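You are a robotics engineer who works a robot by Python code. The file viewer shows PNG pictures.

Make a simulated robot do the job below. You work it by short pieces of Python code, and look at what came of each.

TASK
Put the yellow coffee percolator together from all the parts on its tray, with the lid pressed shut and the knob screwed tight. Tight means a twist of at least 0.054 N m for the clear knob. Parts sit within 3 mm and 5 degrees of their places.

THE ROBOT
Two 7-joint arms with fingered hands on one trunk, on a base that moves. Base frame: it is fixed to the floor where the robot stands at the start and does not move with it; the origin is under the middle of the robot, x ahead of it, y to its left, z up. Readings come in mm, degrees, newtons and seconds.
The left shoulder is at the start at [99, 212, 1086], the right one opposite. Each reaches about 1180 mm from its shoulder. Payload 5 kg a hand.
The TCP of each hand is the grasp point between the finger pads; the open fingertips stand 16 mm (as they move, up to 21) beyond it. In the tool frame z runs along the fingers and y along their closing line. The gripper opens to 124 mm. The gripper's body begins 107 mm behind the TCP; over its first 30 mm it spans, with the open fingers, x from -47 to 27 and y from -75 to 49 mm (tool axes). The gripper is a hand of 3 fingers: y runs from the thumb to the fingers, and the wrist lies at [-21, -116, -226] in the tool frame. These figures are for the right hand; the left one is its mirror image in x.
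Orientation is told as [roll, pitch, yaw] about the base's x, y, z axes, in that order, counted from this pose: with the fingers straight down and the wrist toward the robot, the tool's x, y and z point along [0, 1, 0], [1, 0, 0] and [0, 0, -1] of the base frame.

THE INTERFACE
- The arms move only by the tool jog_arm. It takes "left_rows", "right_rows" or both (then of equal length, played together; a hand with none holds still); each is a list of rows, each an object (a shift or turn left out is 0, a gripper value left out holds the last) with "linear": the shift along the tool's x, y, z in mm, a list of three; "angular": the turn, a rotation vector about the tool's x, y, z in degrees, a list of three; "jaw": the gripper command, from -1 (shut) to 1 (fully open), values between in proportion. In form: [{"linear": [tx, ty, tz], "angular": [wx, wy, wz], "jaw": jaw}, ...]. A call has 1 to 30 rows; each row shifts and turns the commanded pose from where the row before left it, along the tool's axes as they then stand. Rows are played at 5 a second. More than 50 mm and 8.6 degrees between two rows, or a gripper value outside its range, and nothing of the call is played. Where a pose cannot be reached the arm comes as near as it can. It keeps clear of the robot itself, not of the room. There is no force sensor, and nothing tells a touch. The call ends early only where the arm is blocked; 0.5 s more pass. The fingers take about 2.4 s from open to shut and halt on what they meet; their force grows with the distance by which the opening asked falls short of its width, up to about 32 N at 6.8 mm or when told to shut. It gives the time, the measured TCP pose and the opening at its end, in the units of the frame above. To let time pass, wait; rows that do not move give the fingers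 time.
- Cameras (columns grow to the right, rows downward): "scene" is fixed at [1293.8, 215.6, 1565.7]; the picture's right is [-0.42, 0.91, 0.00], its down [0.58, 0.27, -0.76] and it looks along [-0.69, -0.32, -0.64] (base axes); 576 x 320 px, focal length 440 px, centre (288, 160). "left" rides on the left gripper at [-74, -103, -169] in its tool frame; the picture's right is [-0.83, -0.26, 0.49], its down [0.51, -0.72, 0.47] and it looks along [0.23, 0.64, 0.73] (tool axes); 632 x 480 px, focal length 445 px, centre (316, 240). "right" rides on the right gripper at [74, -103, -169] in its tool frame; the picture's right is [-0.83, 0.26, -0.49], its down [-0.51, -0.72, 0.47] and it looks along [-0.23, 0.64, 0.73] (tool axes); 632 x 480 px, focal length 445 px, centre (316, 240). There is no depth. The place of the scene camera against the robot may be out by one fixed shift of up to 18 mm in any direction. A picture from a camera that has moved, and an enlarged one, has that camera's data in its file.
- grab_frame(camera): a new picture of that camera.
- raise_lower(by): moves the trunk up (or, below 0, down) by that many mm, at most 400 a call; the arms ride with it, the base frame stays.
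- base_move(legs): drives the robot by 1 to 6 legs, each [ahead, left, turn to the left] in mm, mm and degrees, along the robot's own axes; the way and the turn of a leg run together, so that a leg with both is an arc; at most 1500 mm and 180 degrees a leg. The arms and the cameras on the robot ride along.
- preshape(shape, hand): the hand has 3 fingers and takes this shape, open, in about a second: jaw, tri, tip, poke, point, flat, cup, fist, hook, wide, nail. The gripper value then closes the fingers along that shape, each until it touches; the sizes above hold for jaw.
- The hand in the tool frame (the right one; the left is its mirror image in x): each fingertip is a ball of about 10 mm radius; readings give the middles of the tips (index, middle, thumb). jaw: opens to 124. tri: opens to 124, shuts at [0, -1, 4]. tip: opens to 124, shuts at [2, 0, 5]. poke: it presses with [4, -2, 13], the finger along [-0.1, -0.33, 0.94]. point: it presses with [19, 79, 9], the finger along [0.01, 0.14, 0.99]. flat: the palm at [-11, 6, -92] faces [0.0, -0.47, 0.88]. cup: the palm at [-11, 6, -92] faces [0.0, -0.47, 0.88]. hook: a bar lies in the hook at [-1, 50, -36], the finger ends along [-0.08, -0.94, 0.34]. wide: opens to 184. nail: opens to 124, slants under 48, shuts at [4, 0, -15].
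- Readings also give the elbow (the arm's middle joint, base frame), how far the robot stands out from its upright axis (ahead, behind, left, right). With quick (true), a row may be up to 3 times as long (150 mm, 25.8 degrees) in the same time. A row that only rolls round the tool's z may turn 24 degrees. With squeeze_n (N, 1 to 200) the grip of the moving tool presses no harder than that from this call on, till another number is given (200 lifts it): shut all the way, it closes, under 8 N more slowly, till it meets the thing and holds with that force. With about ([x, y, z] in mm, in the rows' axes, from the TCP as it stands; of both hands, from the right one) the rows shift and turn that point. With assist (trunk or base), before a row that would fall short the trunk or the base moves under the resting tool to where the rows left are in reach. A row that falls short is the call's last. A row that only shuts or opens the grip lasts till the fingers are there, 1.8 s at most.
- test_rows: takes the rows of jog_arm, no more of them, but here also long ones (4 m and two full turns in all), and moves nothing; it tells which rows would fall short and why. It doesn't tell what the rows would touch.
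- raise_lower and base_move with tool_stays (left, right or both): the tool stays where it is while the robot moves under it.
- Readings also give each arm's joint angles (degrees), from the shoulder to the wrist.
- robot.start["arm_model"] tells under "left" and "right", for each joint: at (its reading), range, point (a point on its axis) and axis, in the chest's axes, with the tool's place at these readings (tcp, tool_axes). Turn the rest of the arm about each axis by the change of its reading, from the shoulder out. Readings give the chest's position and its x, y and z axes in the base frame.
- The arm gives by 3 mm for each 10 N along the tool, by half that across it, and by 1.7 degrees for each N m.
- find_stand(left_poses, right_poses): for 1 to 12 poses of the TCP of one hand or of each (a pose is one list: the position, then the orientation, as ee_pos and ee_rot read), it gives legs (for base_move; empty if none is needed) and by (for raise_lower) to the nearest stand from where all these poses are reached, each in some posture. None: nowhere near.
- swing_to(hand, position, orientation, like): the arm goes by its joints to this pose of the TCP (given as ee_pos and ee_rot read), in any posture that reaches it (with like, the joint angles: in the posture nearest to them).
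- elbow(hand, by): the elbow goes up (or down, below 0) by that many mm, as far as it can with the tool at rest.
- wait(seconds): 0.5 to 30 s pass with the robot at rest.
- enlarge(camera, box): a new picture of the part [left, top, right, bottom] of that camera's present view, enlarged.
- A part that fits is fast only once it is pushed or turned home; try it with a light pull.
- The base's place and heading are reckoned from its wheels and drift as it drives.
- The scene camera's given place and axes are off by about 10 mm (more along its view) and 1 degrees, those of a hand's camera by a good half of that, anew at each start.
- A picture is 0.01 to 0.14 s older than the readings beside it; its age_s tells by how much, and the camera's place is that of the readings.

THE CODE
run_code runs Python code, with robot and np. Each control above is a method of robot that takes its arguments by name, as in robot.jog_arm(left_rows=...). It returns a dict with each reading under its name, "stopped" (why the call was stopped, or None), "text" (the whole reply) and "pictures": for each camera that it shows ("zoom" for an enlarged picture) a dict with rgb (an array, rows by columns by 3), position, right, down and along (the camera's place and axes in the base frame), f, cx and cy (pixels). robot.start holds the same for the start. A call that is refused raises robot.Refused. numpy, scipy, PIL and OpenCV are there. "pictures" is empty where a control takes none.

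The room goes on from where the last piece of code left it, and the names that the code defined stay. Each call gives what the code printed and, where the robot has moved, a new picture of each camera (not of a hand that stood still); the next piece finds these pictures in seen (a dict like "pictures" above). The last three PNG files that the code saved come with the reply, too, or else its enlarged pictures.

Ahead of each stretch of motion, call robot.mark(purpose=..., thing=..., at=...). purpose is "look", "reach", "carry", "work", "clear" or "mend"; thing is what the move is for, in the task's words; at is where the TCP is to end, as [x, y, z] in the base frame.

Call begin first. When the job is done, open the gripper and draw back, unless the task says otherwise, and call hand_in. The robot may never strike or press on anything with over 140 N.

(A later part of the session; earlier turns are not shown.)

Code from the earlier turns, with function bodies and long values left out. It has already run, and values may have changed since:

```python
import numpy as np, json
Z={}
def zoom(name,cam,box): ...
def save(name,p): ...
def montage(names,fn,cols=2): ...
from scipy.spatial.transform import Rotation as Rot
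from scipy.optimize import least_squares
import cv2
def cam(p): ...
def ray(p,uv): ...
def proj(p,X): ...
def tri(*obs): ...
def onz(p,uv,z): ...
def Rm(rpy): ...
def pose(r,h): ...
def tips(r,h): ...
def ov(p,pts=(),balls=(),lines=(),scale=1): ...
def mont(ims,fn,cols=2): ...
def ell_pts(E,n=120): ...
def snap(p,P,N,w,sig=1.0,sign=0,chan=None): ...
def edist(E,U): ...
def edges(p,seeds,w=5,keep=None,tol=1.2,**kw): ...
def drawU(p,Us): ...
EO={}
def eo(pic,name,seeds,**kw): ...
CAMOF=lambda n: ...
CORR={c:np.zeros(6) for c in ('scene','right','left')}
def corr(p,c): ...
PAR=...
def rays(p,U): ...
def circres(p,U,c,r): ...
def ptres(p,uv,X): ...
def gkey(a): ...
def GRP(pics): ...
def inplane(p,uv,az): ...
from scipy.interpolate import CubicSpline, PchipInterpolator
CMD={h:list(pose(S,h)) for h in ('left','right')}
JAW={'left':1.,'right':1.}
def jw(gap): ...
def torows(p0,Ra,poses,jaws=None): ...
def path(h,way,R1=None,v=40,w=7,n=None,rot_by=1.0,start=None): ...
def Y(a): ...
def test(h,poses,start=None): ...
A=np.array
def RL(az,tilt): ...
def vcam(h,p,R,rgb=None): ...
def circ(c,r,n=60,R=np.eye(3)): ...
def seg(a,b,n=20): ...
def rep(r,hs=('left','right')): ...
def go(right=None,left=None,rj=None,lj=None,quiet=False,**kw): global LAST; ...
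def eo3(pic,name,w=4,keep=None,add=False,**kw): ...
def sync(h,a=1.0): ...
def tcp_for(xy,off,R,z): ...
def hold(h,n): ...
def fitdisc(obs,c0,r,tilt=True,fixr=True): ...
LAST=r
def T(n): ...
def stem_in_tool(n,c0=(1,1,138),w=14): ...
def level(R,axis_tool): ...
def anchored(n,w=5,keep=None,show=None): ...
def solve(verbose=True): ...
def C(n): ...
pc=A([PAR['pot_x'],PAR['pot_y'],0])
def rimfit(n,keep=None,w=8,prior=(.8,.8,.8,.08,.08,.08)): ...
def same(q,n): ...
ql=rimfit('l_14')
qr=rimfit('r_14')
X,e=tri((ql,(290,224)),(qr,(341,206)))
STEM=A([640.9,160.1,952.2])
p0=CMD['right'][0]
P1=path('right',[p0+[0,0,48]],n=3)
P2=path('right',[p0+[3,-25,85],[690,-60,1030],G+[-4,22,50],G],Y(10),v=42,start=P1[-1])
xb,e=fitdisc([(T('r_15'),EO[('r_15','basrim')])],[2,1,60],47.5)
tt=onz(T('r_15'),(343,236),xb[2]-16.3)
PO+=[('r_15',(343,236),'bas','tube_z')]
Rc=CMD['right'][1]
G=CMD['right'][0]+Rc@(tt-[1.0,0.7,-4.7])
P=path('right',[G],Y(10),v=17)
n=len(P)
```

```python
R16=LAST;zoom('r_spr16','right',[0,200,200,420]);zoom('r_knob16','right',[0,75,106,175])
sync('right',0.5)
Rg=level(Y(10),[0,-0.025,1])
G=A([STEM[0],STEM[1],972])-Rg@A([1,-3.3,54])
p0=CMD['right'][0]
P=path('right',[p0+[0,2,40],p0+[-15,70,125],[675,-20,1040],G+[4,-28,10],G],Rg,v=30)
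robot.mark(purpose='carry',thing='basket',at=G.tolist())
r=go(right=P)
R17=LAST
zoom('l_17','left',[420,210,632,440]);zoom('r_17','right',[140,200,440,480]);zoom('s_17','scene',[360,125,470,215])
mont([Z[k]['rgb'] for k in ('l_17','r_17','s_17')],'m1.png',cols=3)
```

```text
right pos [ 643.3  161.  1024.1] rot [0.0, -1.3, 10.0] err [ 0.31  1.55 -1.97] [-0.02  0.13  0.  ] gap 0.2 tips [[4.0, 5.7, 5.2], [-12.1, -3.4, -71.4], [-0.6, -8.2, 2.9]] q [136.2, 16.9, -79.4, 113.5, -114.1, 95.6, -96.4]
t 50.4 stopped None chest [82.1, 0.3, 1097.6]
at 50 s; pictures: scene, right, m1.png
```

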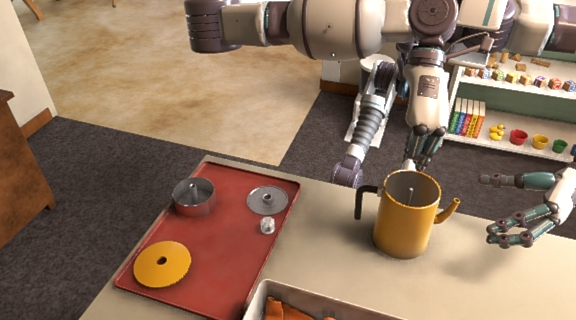

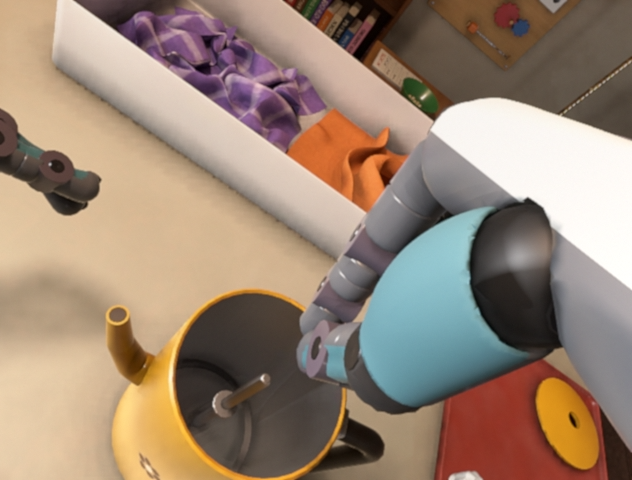

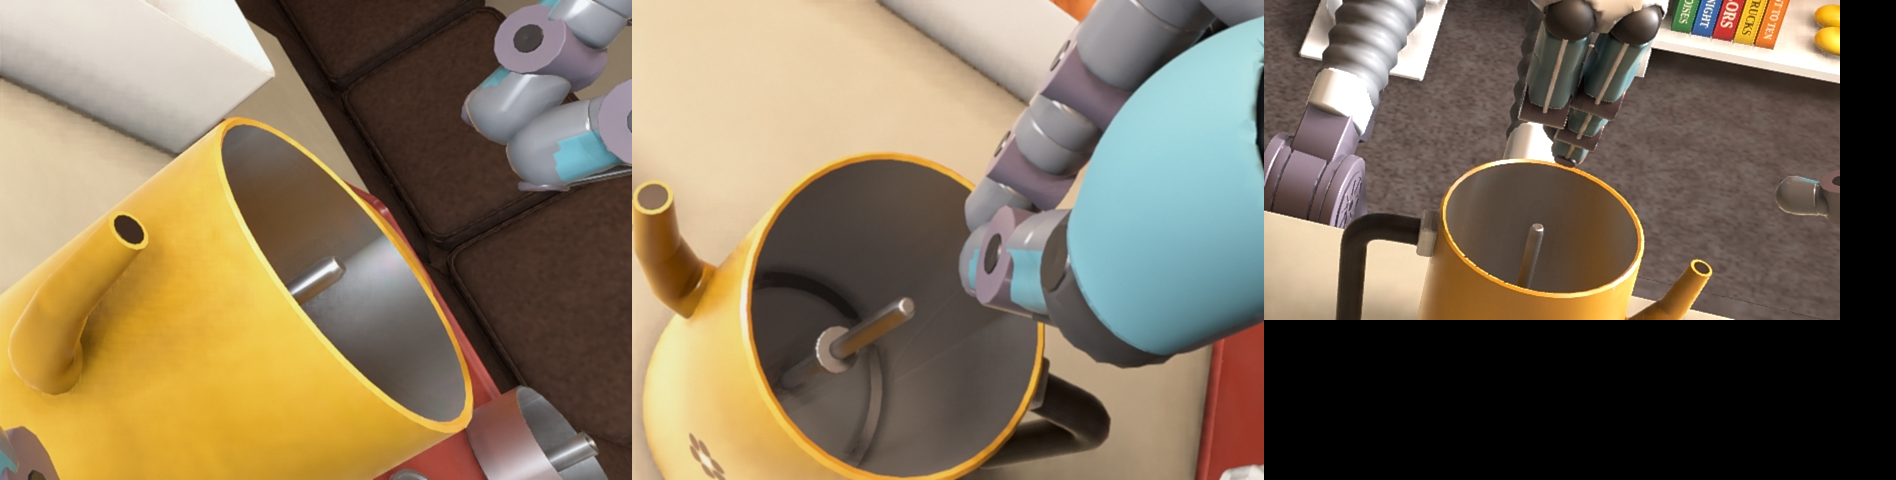

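```python
V,E=edges(Z['r_16'],[(207,240),(222,160),(265,110),(325,97),(380,108),(225,330),(280,400),(360,433),(420,425),(460,398)],w=4,keep=lambda U:~((U[:,0]>375)&(U[:,1]<410)))
xb,e=fitdisc([(T('r_16'),V)],[1,-2,12],47.5);print('rim in tool',xb,e)
print('tube top in tool',onz(T('r_16'),(396,225),xb[2]-16.3))
zoom('s_bas17','scene',[150,168,246,228]);zoom('l_bas17','left',[520,380,632,480])
im=ov(T('r_16'),balls=[(A(t),10) for t in R16['right_fingertips']],lines=[circ(xb[:3],47.5)])
mont([im,Z['s_bas17']['rgb'],Z['l_bas17']['rgb']],'m1.png',cols=3)
```

```text
rim in tool [-2.24 -1.65 12.34 -1.14  2.26 47.5 ] 0.12449684677752562
tube top in tool [-1.06  0.01 -3.96]
at 50 s; pictures: m1.png
```

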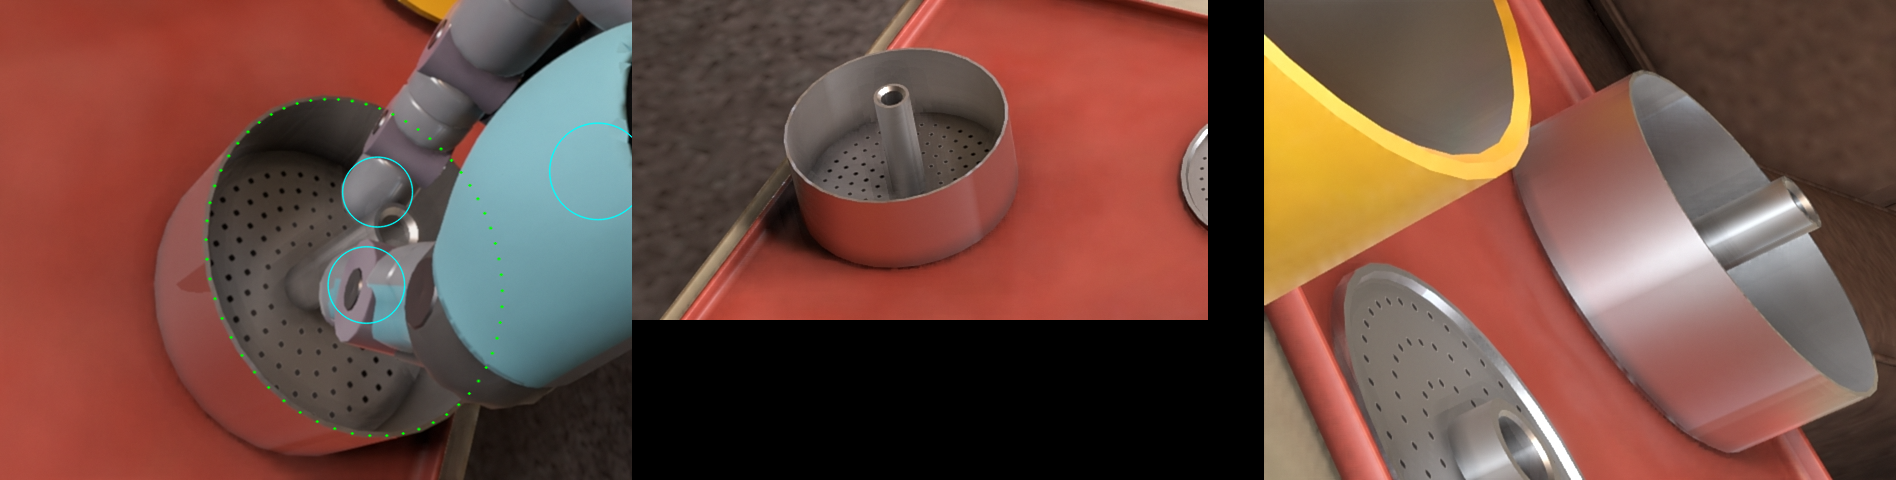

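```python
Vs,E=edges(Z['s_bas17'],[(152,140),(185,78),(285,48),(355,72),(377,115),(335,178),(240,203),(175,184)],w=3)
Vl,E=edges(Z['l_bas17'],[(366,88),(380,71),(425,100),(505,190),(585,300),(613,372),(600,397),(535,362),(445,262),(387,165)],w=4)
ql=same(rimfit('l_17'),'l_bas17')
xb,e=fitdisc([(C('s_bas17'),Vs),(ql,Vl)],[725,-308,846],47.5);print(xb,e)
print(tri((C('s_bas17'),(259,95)),(ql,(540,204))))
BAS=xb[:2].copy()
robot.mark(purpose='mend',thing='basket',at=CMD['right'][0].tolist())
sync('right',0.5)
G=tcp_for(BAS,(-3,0),Y(10),905)
r=robot.preshape(shape='tri',hand='right');LAST=r;JAW['right']=1.;rep(r,['right'])
robot.mark(purpose='mend',thing='basket',at=G.tolist())
r=go(right=path('right',[[685,-60,1020],G+[-4,22,50],G],Y(10),v=42),rj=[jw(32)])
R18=LAST
zoom('r_18','right',[140,230,400,480])
mont([drawU(Z['s_bas17'],[Vs]),drawU(Z['l_bas17'],[Vl]),ov(C('r_18'),lines=[circ(xb[:3],47.5)])],'m1.png',cols=3)
```

```text
l_17 shift [-0.86  1.49  2.01 -0.19 -0.33  0.03] 120 0.1
[ 740.71 -302.65  848.06    0.16   -0.32   47.5 ] 0.7055983151114441
(array([ 738.27, -303.59,  863.48]), [1.3, 1.3])
right pos [ 643.5  160.6 1024. ] rot [0.0, -1.3, 10.0] err [ 0.35  0.37 -1.08] [-0.01  0.07  0.  ] gap 116.7 tips [[10.4, 63.7, 6.3], [-14.6, 65.4, 4.9], [1.1, -65.2, 3.6]] q [136.2, 17.0, -79.4, 113.6, -114.1, 95.6, -96.4]
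t 51.3 stopped None chest [82.2, 0.2, 1097.6]
right pos [ 740.2 -299.9  906.4] rot [-0.2, 0.0, 10.2] err [ 0.01 -0.2   1.4 ] [-0.2  -0.04  0.2 ] gap 31.6 tips [[11.8, 26.2, 4.5], [-12.7, 25.9, 4.5], [-0.1, -27.5, 4.0]] q [120.7, 67.9, -78.1, 116.1, -112.3, 68.1, -139.1]
t 55.0 stopped None chest [81.7, 0.0, 1100.0]
at 55 s; pictures: scene, right, m1.png
```

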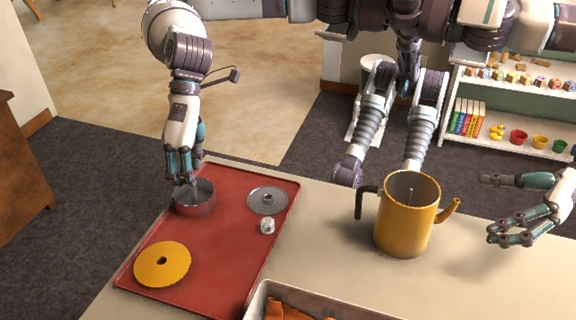

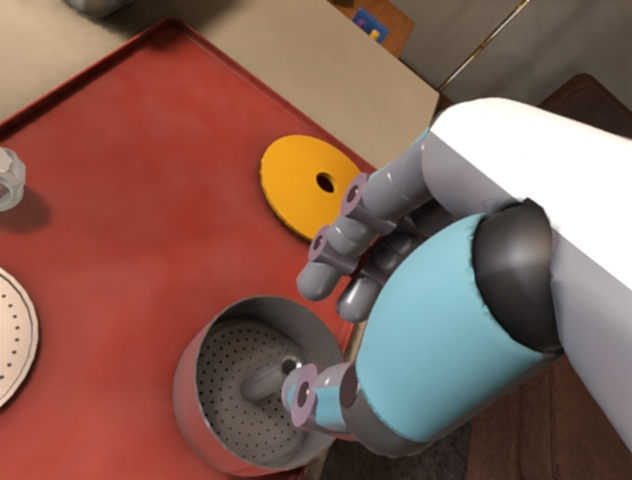

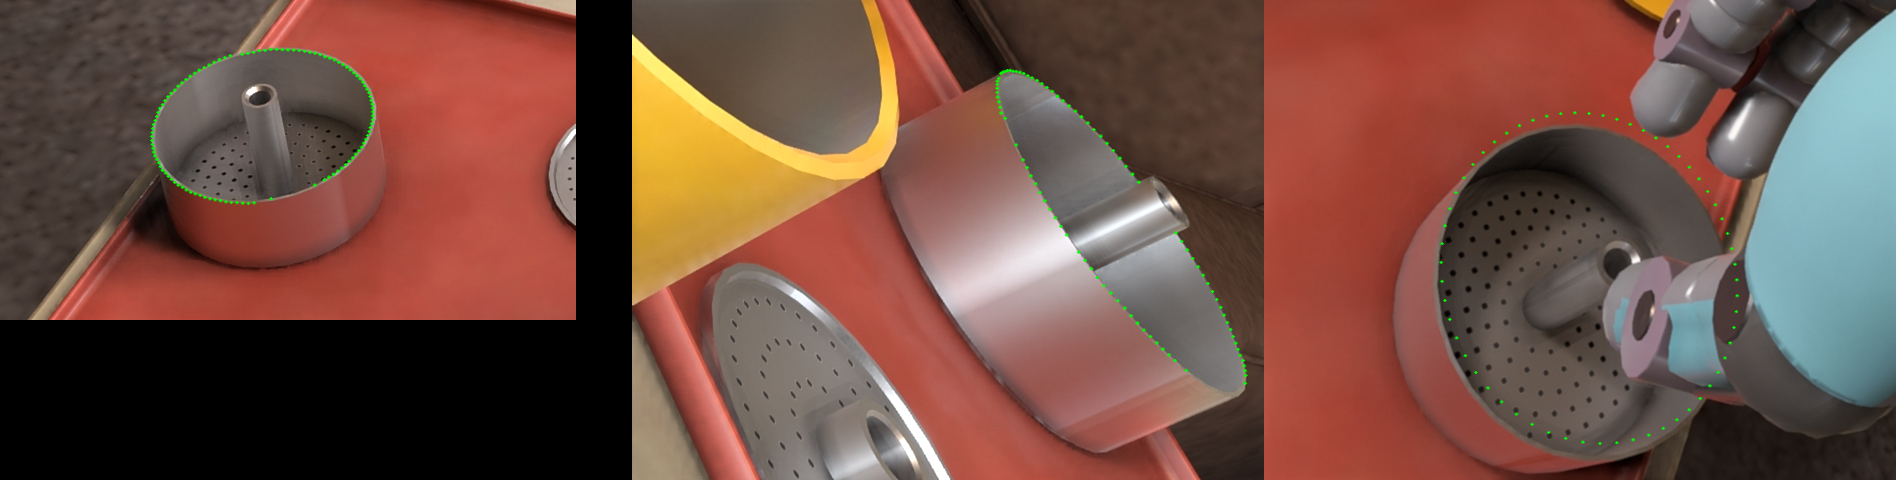

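```python
V,E=edges(Z['r_18'],[(173,275),(190,200),(240,145),(305,126),(385,150),(450,220),(195,370),(255,435),(335,457),(400,438),(440,402)],w=4,keep=lambda U:~((U[:,0]>400)&(U[:,1]>250)&(U[:,1]<410)))
xb,e=fitdisc([(T('r_18'),V)],[-3,-5,60],47.5);print('rim in tool',xb,e)
print('tube top in tool',onz(T('r_18'),(355,261),xb[2]-16.3))
Rc=CMD['right'][1];G=CMD['right'][0]+Rc@(xb[:3]+[0.4,0.3,0]-[-0.4,1.0,10.5]);print(G)
robot.mark(purpose='reach',thing='basket',at=G.tolist())
p0=CMD['right'][0]
P=path('right',[G*[1,1,0]+[0,0,880],G],Y(10),v=17);n=len(P)
r=go(right=P+[P[-1]]*4,rj=[None]*(n+1)+[-1],squeeze_n=9)
zoom('r_19','right',[140,200,440,480]);zoom('s_19','scene',[150,150,246,224])
mont([drawU(Z['r_18'],[V])]+[Z[k]['rgb'] for k in ('r_19','s_19')],'m1.png',cols=3)
```

```text
rim in tool [-4.26 -3.27 60.88 -0.71  1.45 47.5 ] 0.15699369744289737
tube top in tool [-2.68 -2.81 44.58]
[ 736.87 -303.79  854.62]
right pos [ 736.6 -301.8  855. ] rot [-0.2, 0.0, 10.2] err [-0.27  1.99  0.38] [-0.2  -0.04  0.2 ] gap 5.0 tips [[12.3, 10.2, 5.4], [-13.4, 10.1, 5.7], [0.7, -14.3, 3.2]] q [119.4, 69.1, -82.2, 116.9, -116.0, 63.6, -137.3]
t 58.0 stopped None chest [83.3, -1.2, 1095.4]
at 58 s; pictures: scene, right, m1.png
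```

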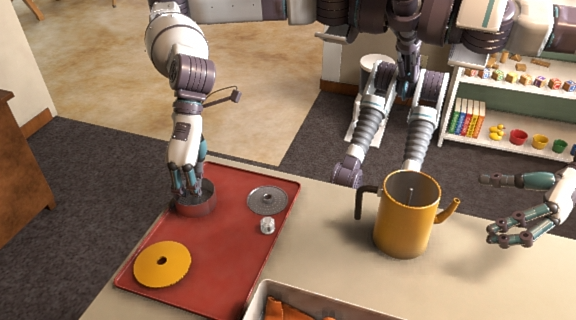

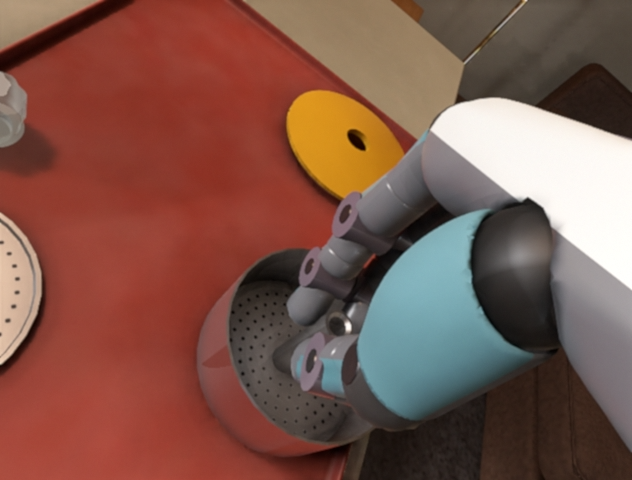

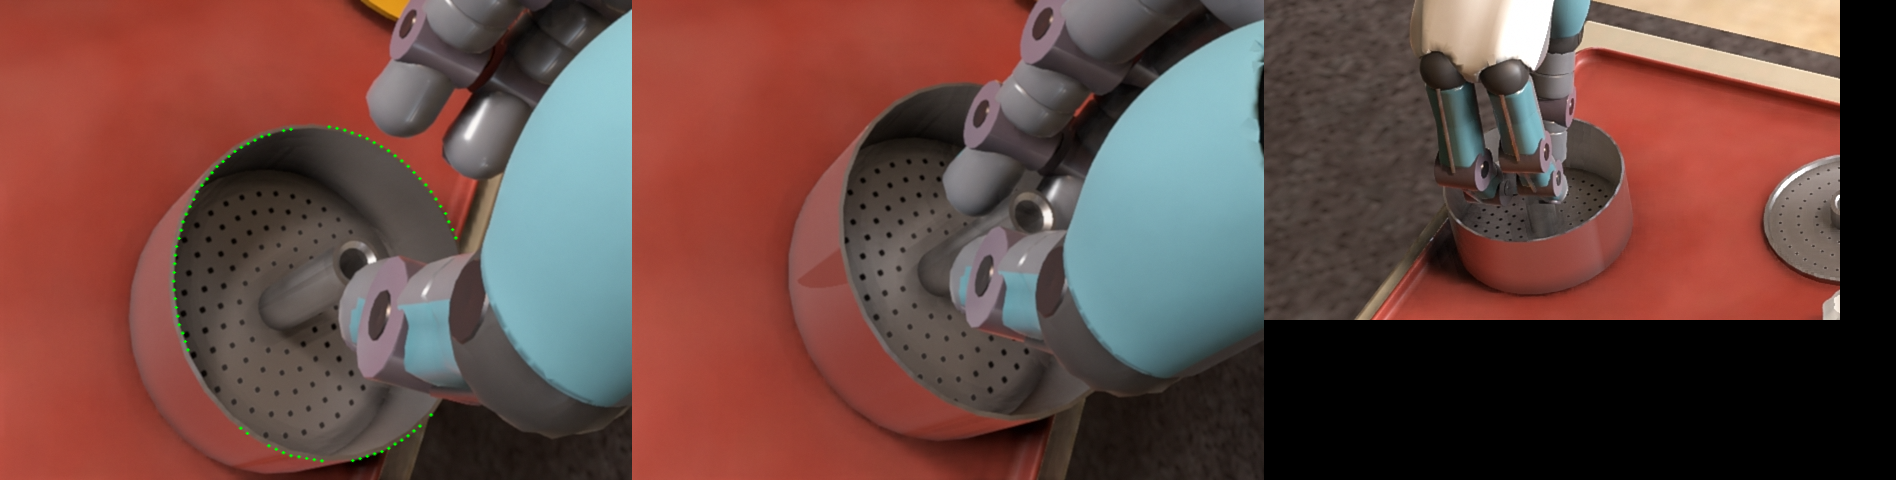

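```python
G=CMD['right'][0]+[0,3,35]
robot.mark(purpose='carry',thing='basket',at=G.tolist())
r=go(right=path('right',[G],v=12))
zoom('r_20','right',[140,200,440,480]);zoom('s_20','scene',[150,140,246,224]);zoom('l_20','left',[520,360,632,480])
def basfit(n,c0):
    V,E=edges(Z[n],proj(T(n),circ(c0,47.5,24)),w=8,keep=lambda U:~((U[:,0]>325)&(U[:,1]<385)));x,e=fitdisc([(T(n),V)],c0,47.5);print(n,'rim in tool',x,round(e,2),len(V));return x,V
x19,_=basfit('r_19',[-1,2,10.5]);x20,V=basfit('r_20',x19[:3])
mont([drawU(Z['r_20'],[V])]+[Z[k]['rgb'] for k in ('s_20','l_20')],'m1.png',cols=3)
```

```text
right pos [ 737.1 -300.8  890.7] rot [-0.2, -0.1, 10.2] err [ 0.23 -0.01  1.08] [-0.18 -0.13  0.2 ] gap 4.3 tips [[12.3, 10.2, 5.4], [-13.4, 10.1, 5.7], [-0.4, -12.8, 3.0]] q [121.4, 68.7, -80.1, 116.9, -113.1, 66.8, -138.3]
t 59.3 stopped None chest [83.4, -1.2, 1095.4]
r_19 rim in tool [-0.86  1.19  8.59 -0.95  0.52 47.5 ] 0.13 50
r_20 rim in tool [-0.29  0.62  7.6   0.14  2.59 47.5 ] 0.14 54
at 59 s; pictures: scene, right, m1.png
```

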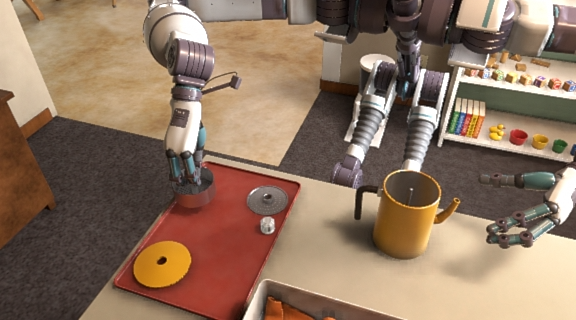

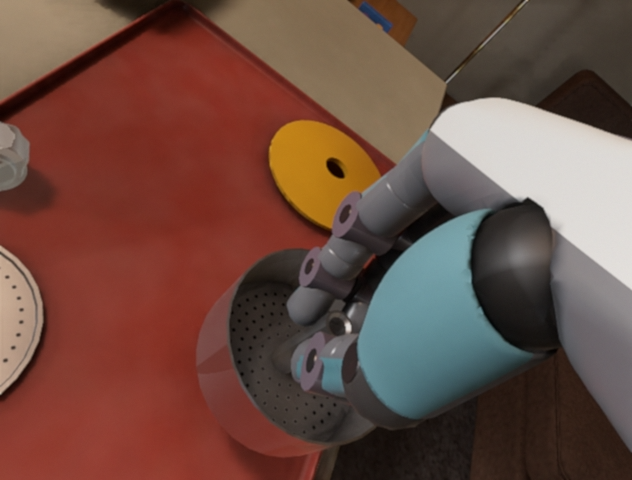

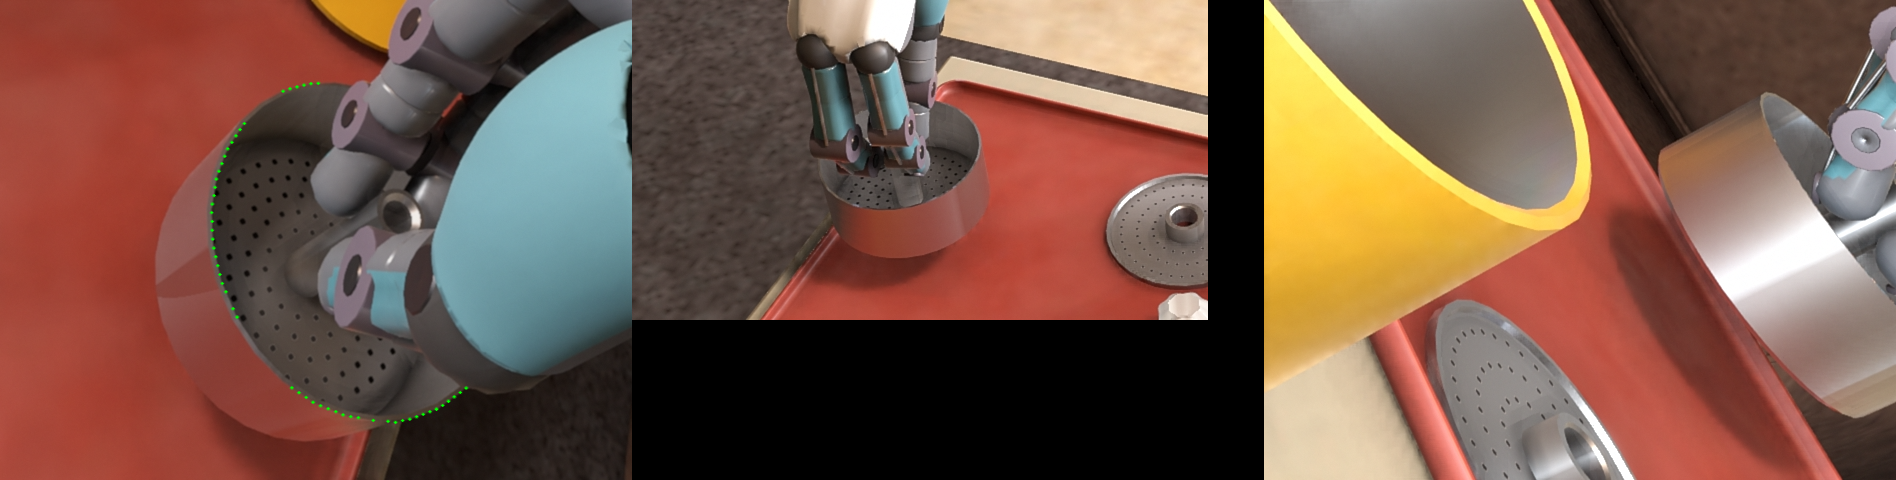

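```python
Rg=level(Y(10),[0,-0.012,1])
G=A([STEM[0],STEM[1],970])-Rg@A([-0.3,0.3,51.5])
p0=CMD['right'][0]
P=path('right',[p0+[-3,14,45],p0+[-20,100,115],[675,-10,1036],G+[4,-28,10],G],Rg,v=30)
robot.mark(purpose='carry',thing='basket',at=G.tolist())
r=go(right=P)
R21=LAST
zoom('l_21','left',[420,210,632,440]);zoom('r_21','right',[140,200,440,480]);zoom('s_21','scene',[360,125,470,215])
mont([Z[k]['rgb'] for k in ('l_21','r_21','s_21')],'m1.png',cols=3)
```

```text
right pos [ 639.8  161.5 1021.7] rot [-0.3, -0.5, 10.3] err [-0.14  1.26  0.21] [-0.33  0.13  0.3 ] gap 4.3 tips [[12.3, 10.2, 5.4], [-13.4, 10.1, 5.7], [-0.4, -12.8, 3.0]] q [137.0, 16.8, -79.9, 113.5, -112.9, 95.4, -96.2]
t 63.8 stopped None chest [83.3, -1.1, 1095.7]
at 64 s; pictures: scene, right, m1.png
```

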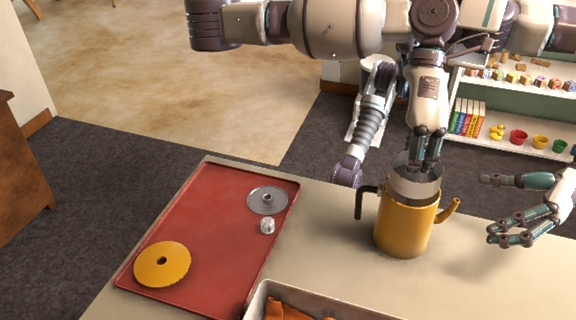

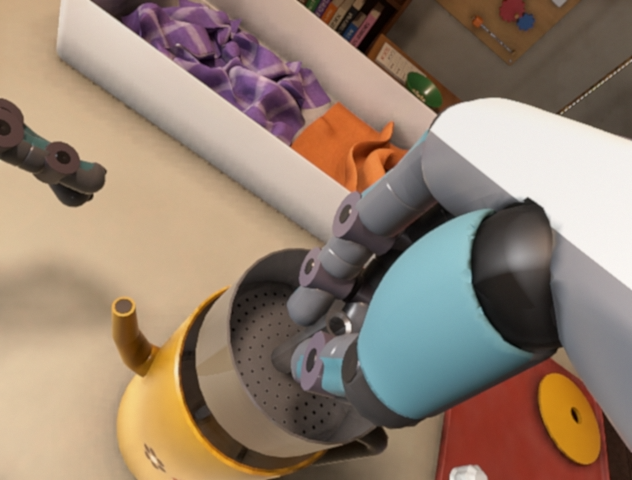

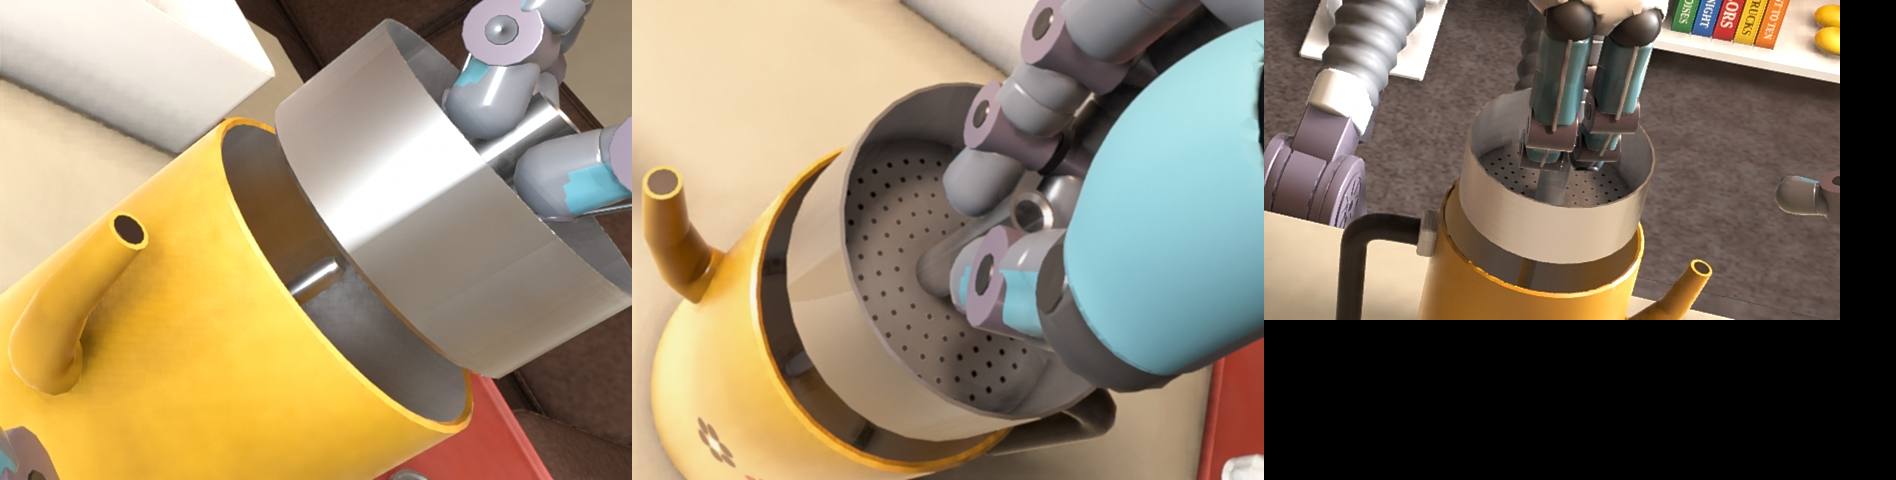

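```python
ql17,qr17,qs17=rimfit('l_17'),rimfit('r_17'),rimfit('s_17',w=4)
X,e=tri((ql17,(339,264)),(qr17,(274,305)),(qs17,(274,227)));print('stem top',X,e,X-pc);STEM=X
ql=rimfit('l_21',keep=lambda U:(U[:,0]<255)|(U[:,1]>U[:,0]*1.05-55));qs=same(qs17,'s_21')
def polyedge(n,pts,w=3,k=40,**kw):
    pts=A(pts,float);d=np.r_[0,np.cumsum(np.linalg.norm(np.diff(pts,axis=0),axis=1))];sp=CubicSpline(d,pts);t=np.linspace(0,d[-1],k)
    P=sp(t);Tn=sp(t,1);N=np.c_[Tn[:,1],-Tn[:,0]];N/=np.linalg.norm(N,axis=1)[:,None];U,ok=snap(Z[n],P,N,w,**kw);return U[ok]
Lb=polyedge('l_21',[(276,112),(279,145),(305,200),(350,265),(410,330),(465,372),(492,378)])
Lt=polyedge('l_21',[(385,22),(395,50),(432,105),(485,165),(545,228),(600,275),(628,292)])
Sb=polyedge('s_21',[(197,200),(212,228),(250,253),(295,263),(340,256),(368,238)])
St=polyedge('s_21',[(260,90),(222,107),(203,138),(215,172),(255,198),(305,207),(355,198),(385,175),(389,145)])
Rb=polyedge('r_21',[(165,225),(155,275),(170,340),(220,403),(300,438),(360,433)])
Rt=polyedge('r_21',[(345,85),(295,88),(240,125),(211,210),(235,310),(300,390),(390,418),(450,397)],w=4)
def fitcirc(obs,c0,rad,dz,free=(),pri=None):
    # obs: (camera, points, key); rad/dz: dicts by key; pose c0
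    def f(x):
        R=Rot.from_rotvec(np.radians([x[3],x[4],0])).as_matrix();out=[];rr=dict(rad);zz=dict(dz);pr=[]
        for (kind,k),v in zip(free,x[5:]): (rr if kind=='r' else zz)[k]+=v;pr.append(v*.3)
        for p,U,k in obs:
            q=dict(p);o,M=cam(p);q['position']=R.T@(o-x[:3]);q['right'],q['down'],q['along']=M@R
            out.append(circres(q,U,A([0,0,zz[k]]),rr[k]))
        return np.r_[np.concatenate(out),x[3:5]*(1e-2 if pri is None else pri),pr]
    s=least_squares(f,np.r_[c0,0,0,np.zeros(len(free))],loss='soft_l1',f_scale=.3);return s.x,round(float(np.median(np.abs(s.fun))),2)
fr=[('r','b'),('r','t'),('z','t')]
xx,e=fitcirc([(ql,Lb,'b'),(ql,Lt,'t'),(qs,Sb,'b'),(qs,St,'t')],[641,161,970],dict(b=47.5,t=47.5),dict(b=0,t=41.5),fr);print('side+scene',xx,e,xx[:2]-STEM[:2])
xt,e=fitcirc([(T('r_21'),Rb,'b'),(T('r_21'),Rt,'t')],[0,0,51],dict(b=47.5+xx[5],t=47.5+xx[6]),dict(b=0,t=-41.5-xx[7]));print('tool',xt,e)
qr=rimfit('r_21',keep=lambda U:(U[:,0]<200)|(U[:,1]>440))
o,M=cam(T('r_21'));o2,M2=cam(qr);Rt_=M2.T@M;pt=o2-Rt_@o;print('hand cam: bottom',pt+Rt_@xt[:3]-STEM)
mont([drawU(Z['l_21'],[Lb,Lt]),drawU(Z['s_21'],[Sb,St]),drawU(Z['r_21'],[Rb,Rt])],'m1.png',cols=3)
```

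```text
l_17 shift [-0.86  1.49  2.01 -0.19 -0.33  0.03] 120 0.1
r_17 shift [-0.86 -0.44 -0.68 -0.02 -0.09  0.06] 100 0.07
s_17 shift [-0.31  0.76 -7.07 -0.16  0.07 -0.23] 105 0.12
stem top [640.98 159.97 952.68] [0.1, 0.4, 0.4] [ -0.07  -0.85 952.68]
l_21 shift [-0.81  2.08  3.06 -0.29 -0.4   0.01] 65 0.1
side+scene [639.39 161.21 971.52  -0.09   0.89   0.01  -0.17  -0.24] 0.16 [-1.59  1.24]
tool [ 1.81 -0.92 47.58  1.89  2.06] 0.12
r_21 shift [-0.14  1.14  0.17  0.06 -0.    0.02] 60 0.06
hand cam: bottom [-2.19  2.72 21.43]
at 64 s; pictures: m1.png
```

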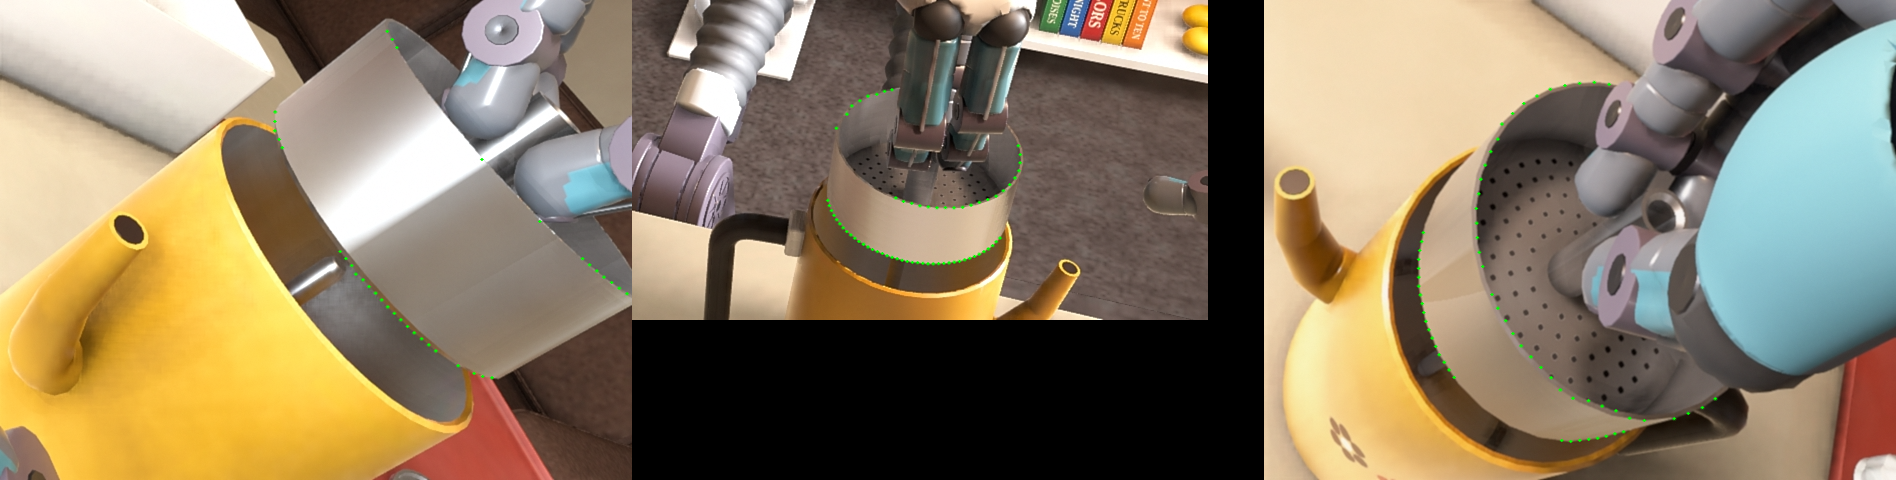

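```python
bt=A([-0.3,0.3,50.5])
Rg=Rot.from_rotvec(np.radians([0,-0.6,0])).as_matrix()@CMD['right'][1]
G=CMD['right'][0]+CMD['right'][1]@bt+[1.4,-1.4,-15]-Rg@bt
robot.mark(purpose='carry',thing='basket',at=G.tolist())
r=go(right=path('right',[G],Rg,n=3))
zoom('l_22','left',[420,210,632,440]);zoom('r_22','right',[140,200,440,480]);zoom('s_22','scene',[360,125,470,215])
def arc(q,c,r_,a0,a1,n=9):
    o,_=cam(q);az=np.arctan2(o[1]-c[1],o[0]-c[0]);s=az+np.radians(np.linspace(a0,a1,n));return proj(q,A(c)+np.c_[r_*np.cos(s),r_*np.sin(s),0*s])
ql=same(ql,'l_22');qs=same(qs17,'s_22');c=A([STEM[0],STEM[1],956.5]);ct=c+[0,0,41.3]
Lb=polyedge('l_22',arc(ql,c,47.5,-70,70),w=5);Lt=polyedge('l_22',arc(ql,ct,47.4,-80,80),w=5);Sb=polyedge('s_22',arc(qs,c,47.5,-70,70),w=3);St=polyedge('s_22',arc(qs,ct,47.4,-120,120),w=3)
xx,e=fitcirc([(ql,Lb,'b'),(ql,Lt,'t'),(qs,Sb,'b'),(qs,St,'t')],c,dict(b=47.5,t=47.35),dict(b=0,t=41.3));print('side+scene',xx,e,xx[:2]-STEM[:2])
mont([drawU(Z['l_22'],[Lb,Lt]),drawU(Z['s_22'],[Sb,St]),Z['r_22']['rgb']],'m1.png',cols=3)
```

```text
right pos [ 640.3  159.9 1007.1] rot [-0.2, -1.0, 10.3] err [-0.52  1.06  0.62] [-0.14  0.26  0.3 ] gap 4.3 tips [[12.3, 10.2, 5.4], [-13.4, 10.1, 5.7], [-0.4, -12.8, 3.0]] q [135.9, 17.2, -80.9, 114.6, -114.7, 94.7, -95.3]
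t 64.8 stopped None chest [83.3, -1.1, 1095.7]
side+scene [641.23 160.52 956.17  -0.02   0.26] 0.29 [0.25 0.55]
at 65 s; pictures: scene, right, m1.png
```

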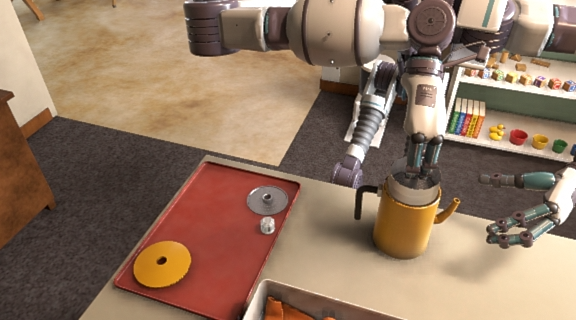

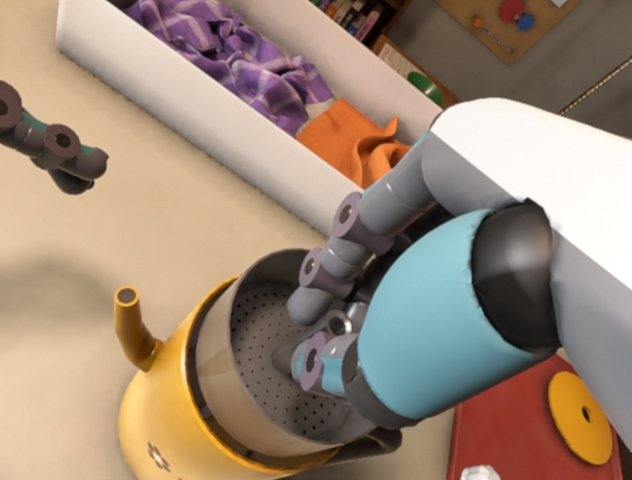

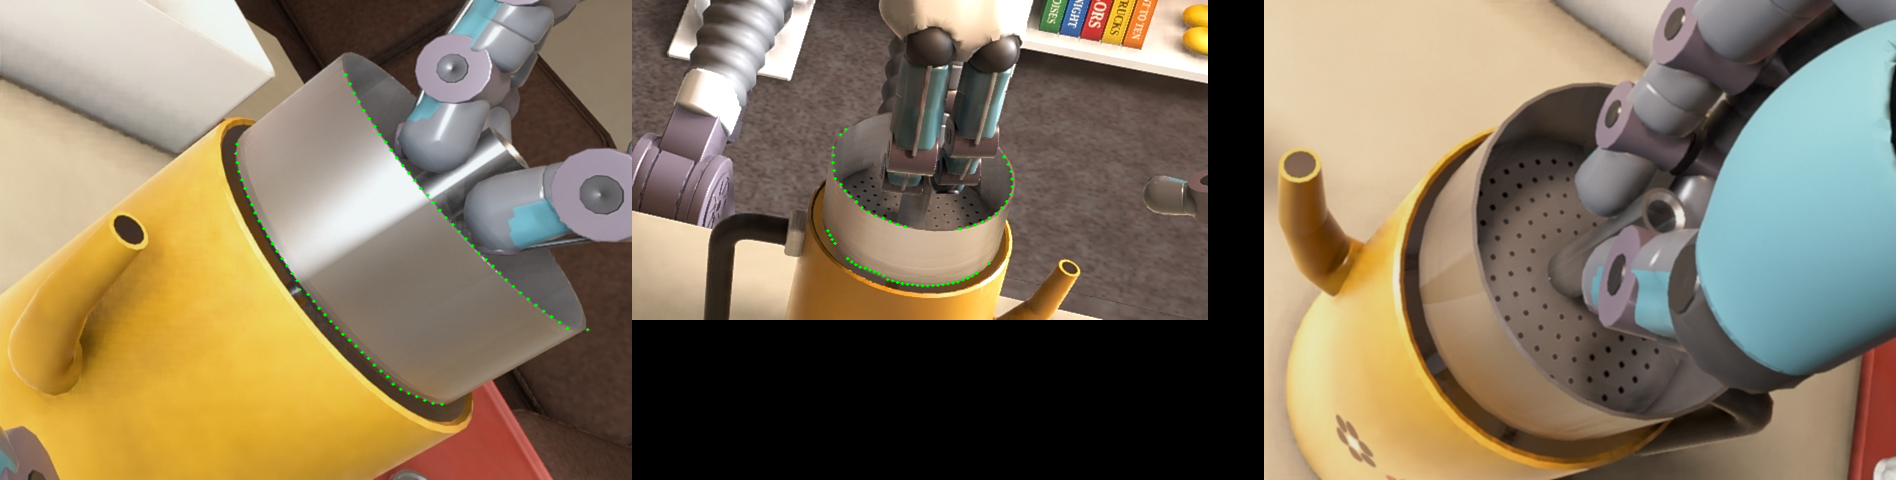

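```python
G=CMD['right'][0]+[-0.2,-0.4,-16]
robot.mark(purpose='carry',thing='basket',at=(G+[0,0,-50]).tolist())
r=go(right=path('right',[G],n=5))
zoom('r_23','right',[140,200,440,480])
xa,_=basfit('r_22',x20[:3]);xb_,_=basfit('r_23',x20[:3])
if np.abs(xa[:3]-xb_[:3]).max()<1.5 and abs(pose(r,'right')[0][2]-G[2])<2.5:
    G=G+[0,0,-50];r=go(right=path('right',[G],v=9))
zoom('l_24','left',[420,210,632,440]);zoom('r_24','right',[140,180,460,480]);zoom('s_24','scene',[365,150,461,210])
mont([Z[k]['rgb'] for k in ('l_24','r_24','s_24')],'m1.png',cols=3)
```

```text
right pos [639.4 159.  990.6] rot [-0.2, -1.0, 10.3] err [-1.22  0.56  0.12] [-0.14  0.26  0.3 ] gap 3.9 tips [[12.3, 10.2, 5.4], [-13.3, 11.5, 4.8], [-1.1, -12.9, 3.4]] q [134.9, 17.5, -81.9, 115.3, -116.0, 94.2, -94.7]
t 66.1 stopped None chest [83.3, -1.1, 1095.7]
r_22 rim in tool [ 0.34  0.43  7.18  2.69  3.25 47.5 ] 0.14 49
r_23 rim in tool [-0.28  0.26  7.74  2.83  3.86 47.5 ] 0.14 47
right pos [640.5 160.1 941.2] rot [-0.2, -1.0, 10.3] err [-0.12  1.66  0.72] [-0.14  0.26  0.3 ] gap 3.8 tips [[12.3, 10.2, 5.4], [-13.3, 11.5, 4.8], [0.2, -12.7, 3.3]] q [131.8, 17.7, -85.1, 116.7, -120.4, 92.4, -92.8]
t 68.4 stopped None chest [83.2, -1.2, 1095.7]
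at 68 s; pictures: scene, right, m1.png
```

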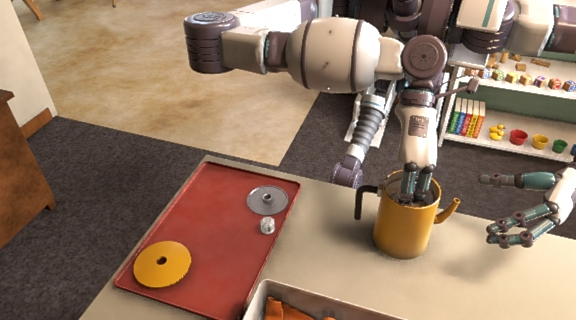

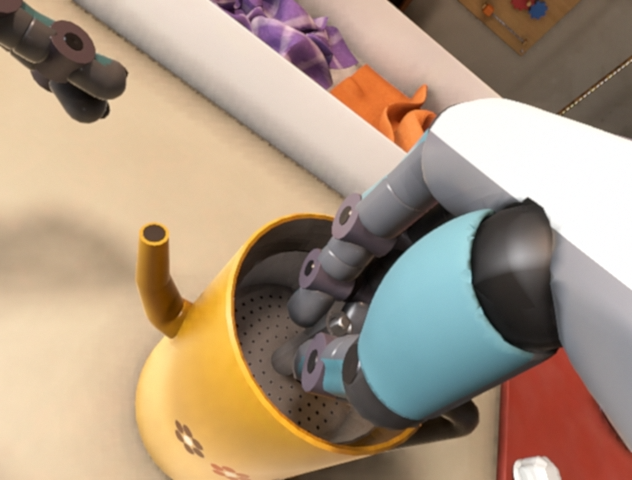

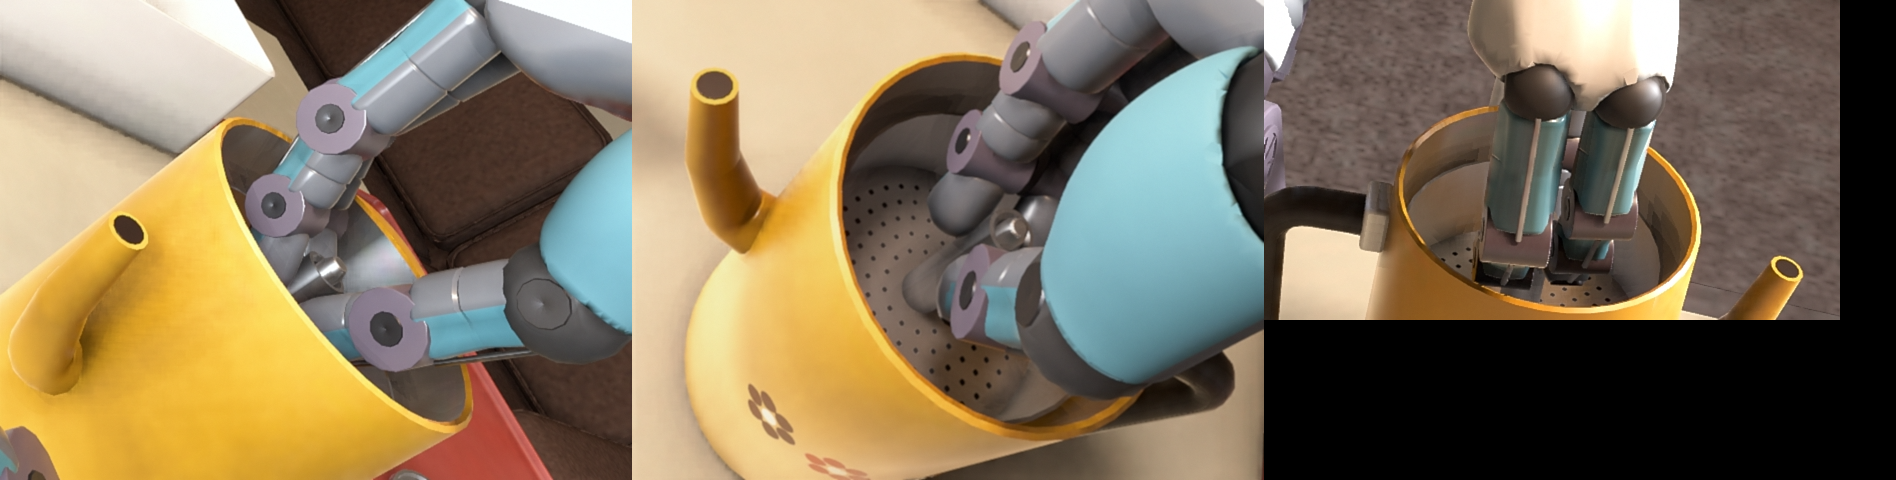

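```python
G=CMD['right'][0]+[0,0,-5.5]
robot.mark(purpose='carry',thing='basket',at=G.tolist())
r=go(right=path('right',[G],n=3))
zoom('l_25','left',[430,260,570,425]);zoom('r_25','right',[210,200,450,470])
G=G+[-1.2,-0.2,0]
robot.mark(purpose='clear',thing='basket',at=G.tolist())
r=go(right=hold('right',1)+path('right',[G],n=1),rj=[jw(14)])
zoom('l_26','left',[430,260,570,425]);zoom('r_26','right',[210,200,450,470])
mont([Z[k]['rgb'] for k in ('l_25','r_25','l_26','r_26')],'m1.png')
```

```text
right pos [639.9 159.  935.8] rot [-0.1, -1.1, 10.1] err [-0.72  0.56  0.82] [-0.03  0.18  0.1 ] gap 3.8 tips [[11.6, 8.9, 4.7], [-13.2, 9.7, 5.3], [0.8, -13.2, 3.6]] q [131.5, 17.7, -85.3, 116.8, -120.8, 92.3, -92.6]
t 69.5 stopped None chest [82.9, -1.2, 1095.8]
right pos [639.  157.4 936.5] rot [-0.1, -1.1, 10.1] err [-0.42 -0.84  1.52] [-0.03  0.18  0.1 ] gap 12.9 tips [[11.9, 14.5, 5.0], [-12.5, 16.3, 5.8], [1.2, -17.7, 4.8]] q [131.4, 17.8, -85.4, 117.0, -120.9, 92.3, -92.5]
t 70.9 stopped None chest [83.1, -1.2, 1095.7]
at 71 s; pictures: scene, right, m1.png
```

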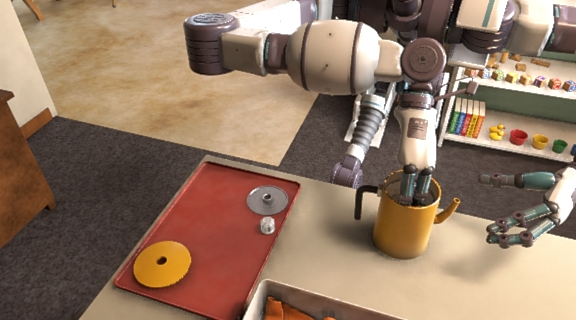

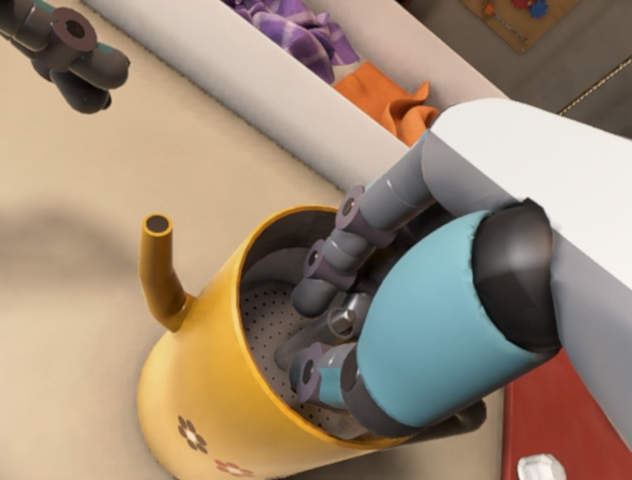

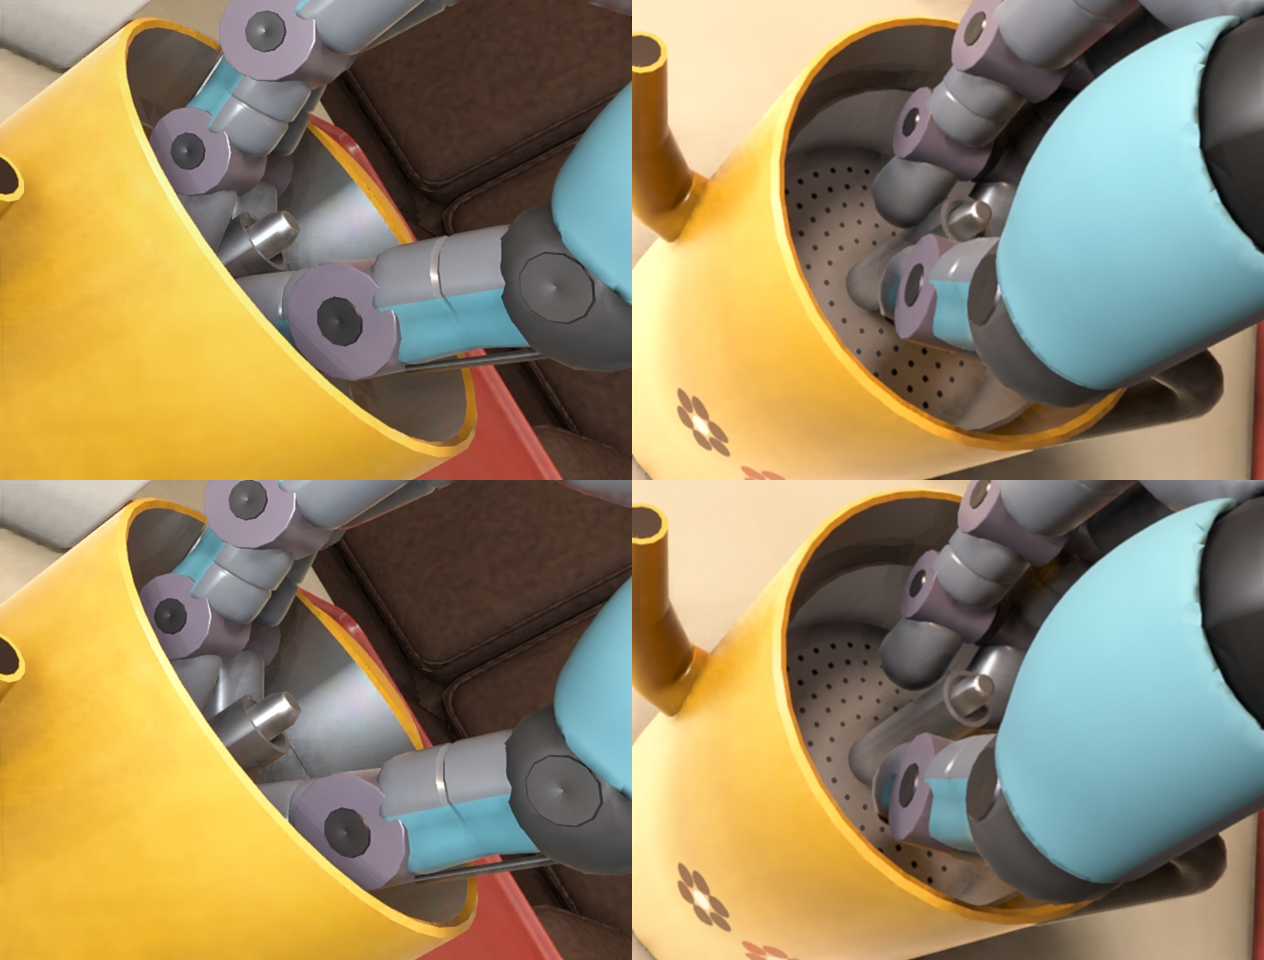

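```python
G=tcp_for((PAR['spr_x'],PAR['spr_y']),(-0.4,1.5),Y(10),862)
p0=CMD['right'][0]
P1=path('right',[p0+[0,0,20],p0+[0,0,52]],n=4)
P2=path('right',[p0+[1,-25,85],[650,-20,1010],G+[-2,18,55],G],Y(10),v=40,start=P1[-1])
robot.mark(purpose='reach',thing='spreader plate',at=G.tolist())
r=go(right=P1+P2,rj=[None]*4+[jw(46)])
R27=LAST
zoom('r_27','right',[140,230,400,480]);zoom('l_27','left',[430,260,570,425]);zoom('s_27','scene',[365,160,461,220]);zoom('r_hub27','right',[225,320,330,410]);zoom('l_spr27','left',[500,400,606,480]);zoom('s_spr27','scene',[220,165,316,225])
mont([Z[k]['rgb'] for k in ('r_27','l_27','s_27','r_hub27','l_spr27','s_spr27')],'m1.png',cols=3)
```

```text
right pos [ 659.1 -152.9  863. ] rot [-0.2, 0.0, 9.8] err [ 0.5  -0.05  1.  ] [-0.2  -0.03 -0.2 ] gap 44.6 tips [[12.2, 33.1, 5.2], [-11.9, 32.9, 4.9], [0.0, -34.9, 3.8]] q [120.6, 58.6, -83.4, 130.8, -124.2, 76.6, -114.8]
t 74.9 stopped None chest [82.4, -1.0, 1098.8]
at 75 s; pictures: scene, right, m1.png
```

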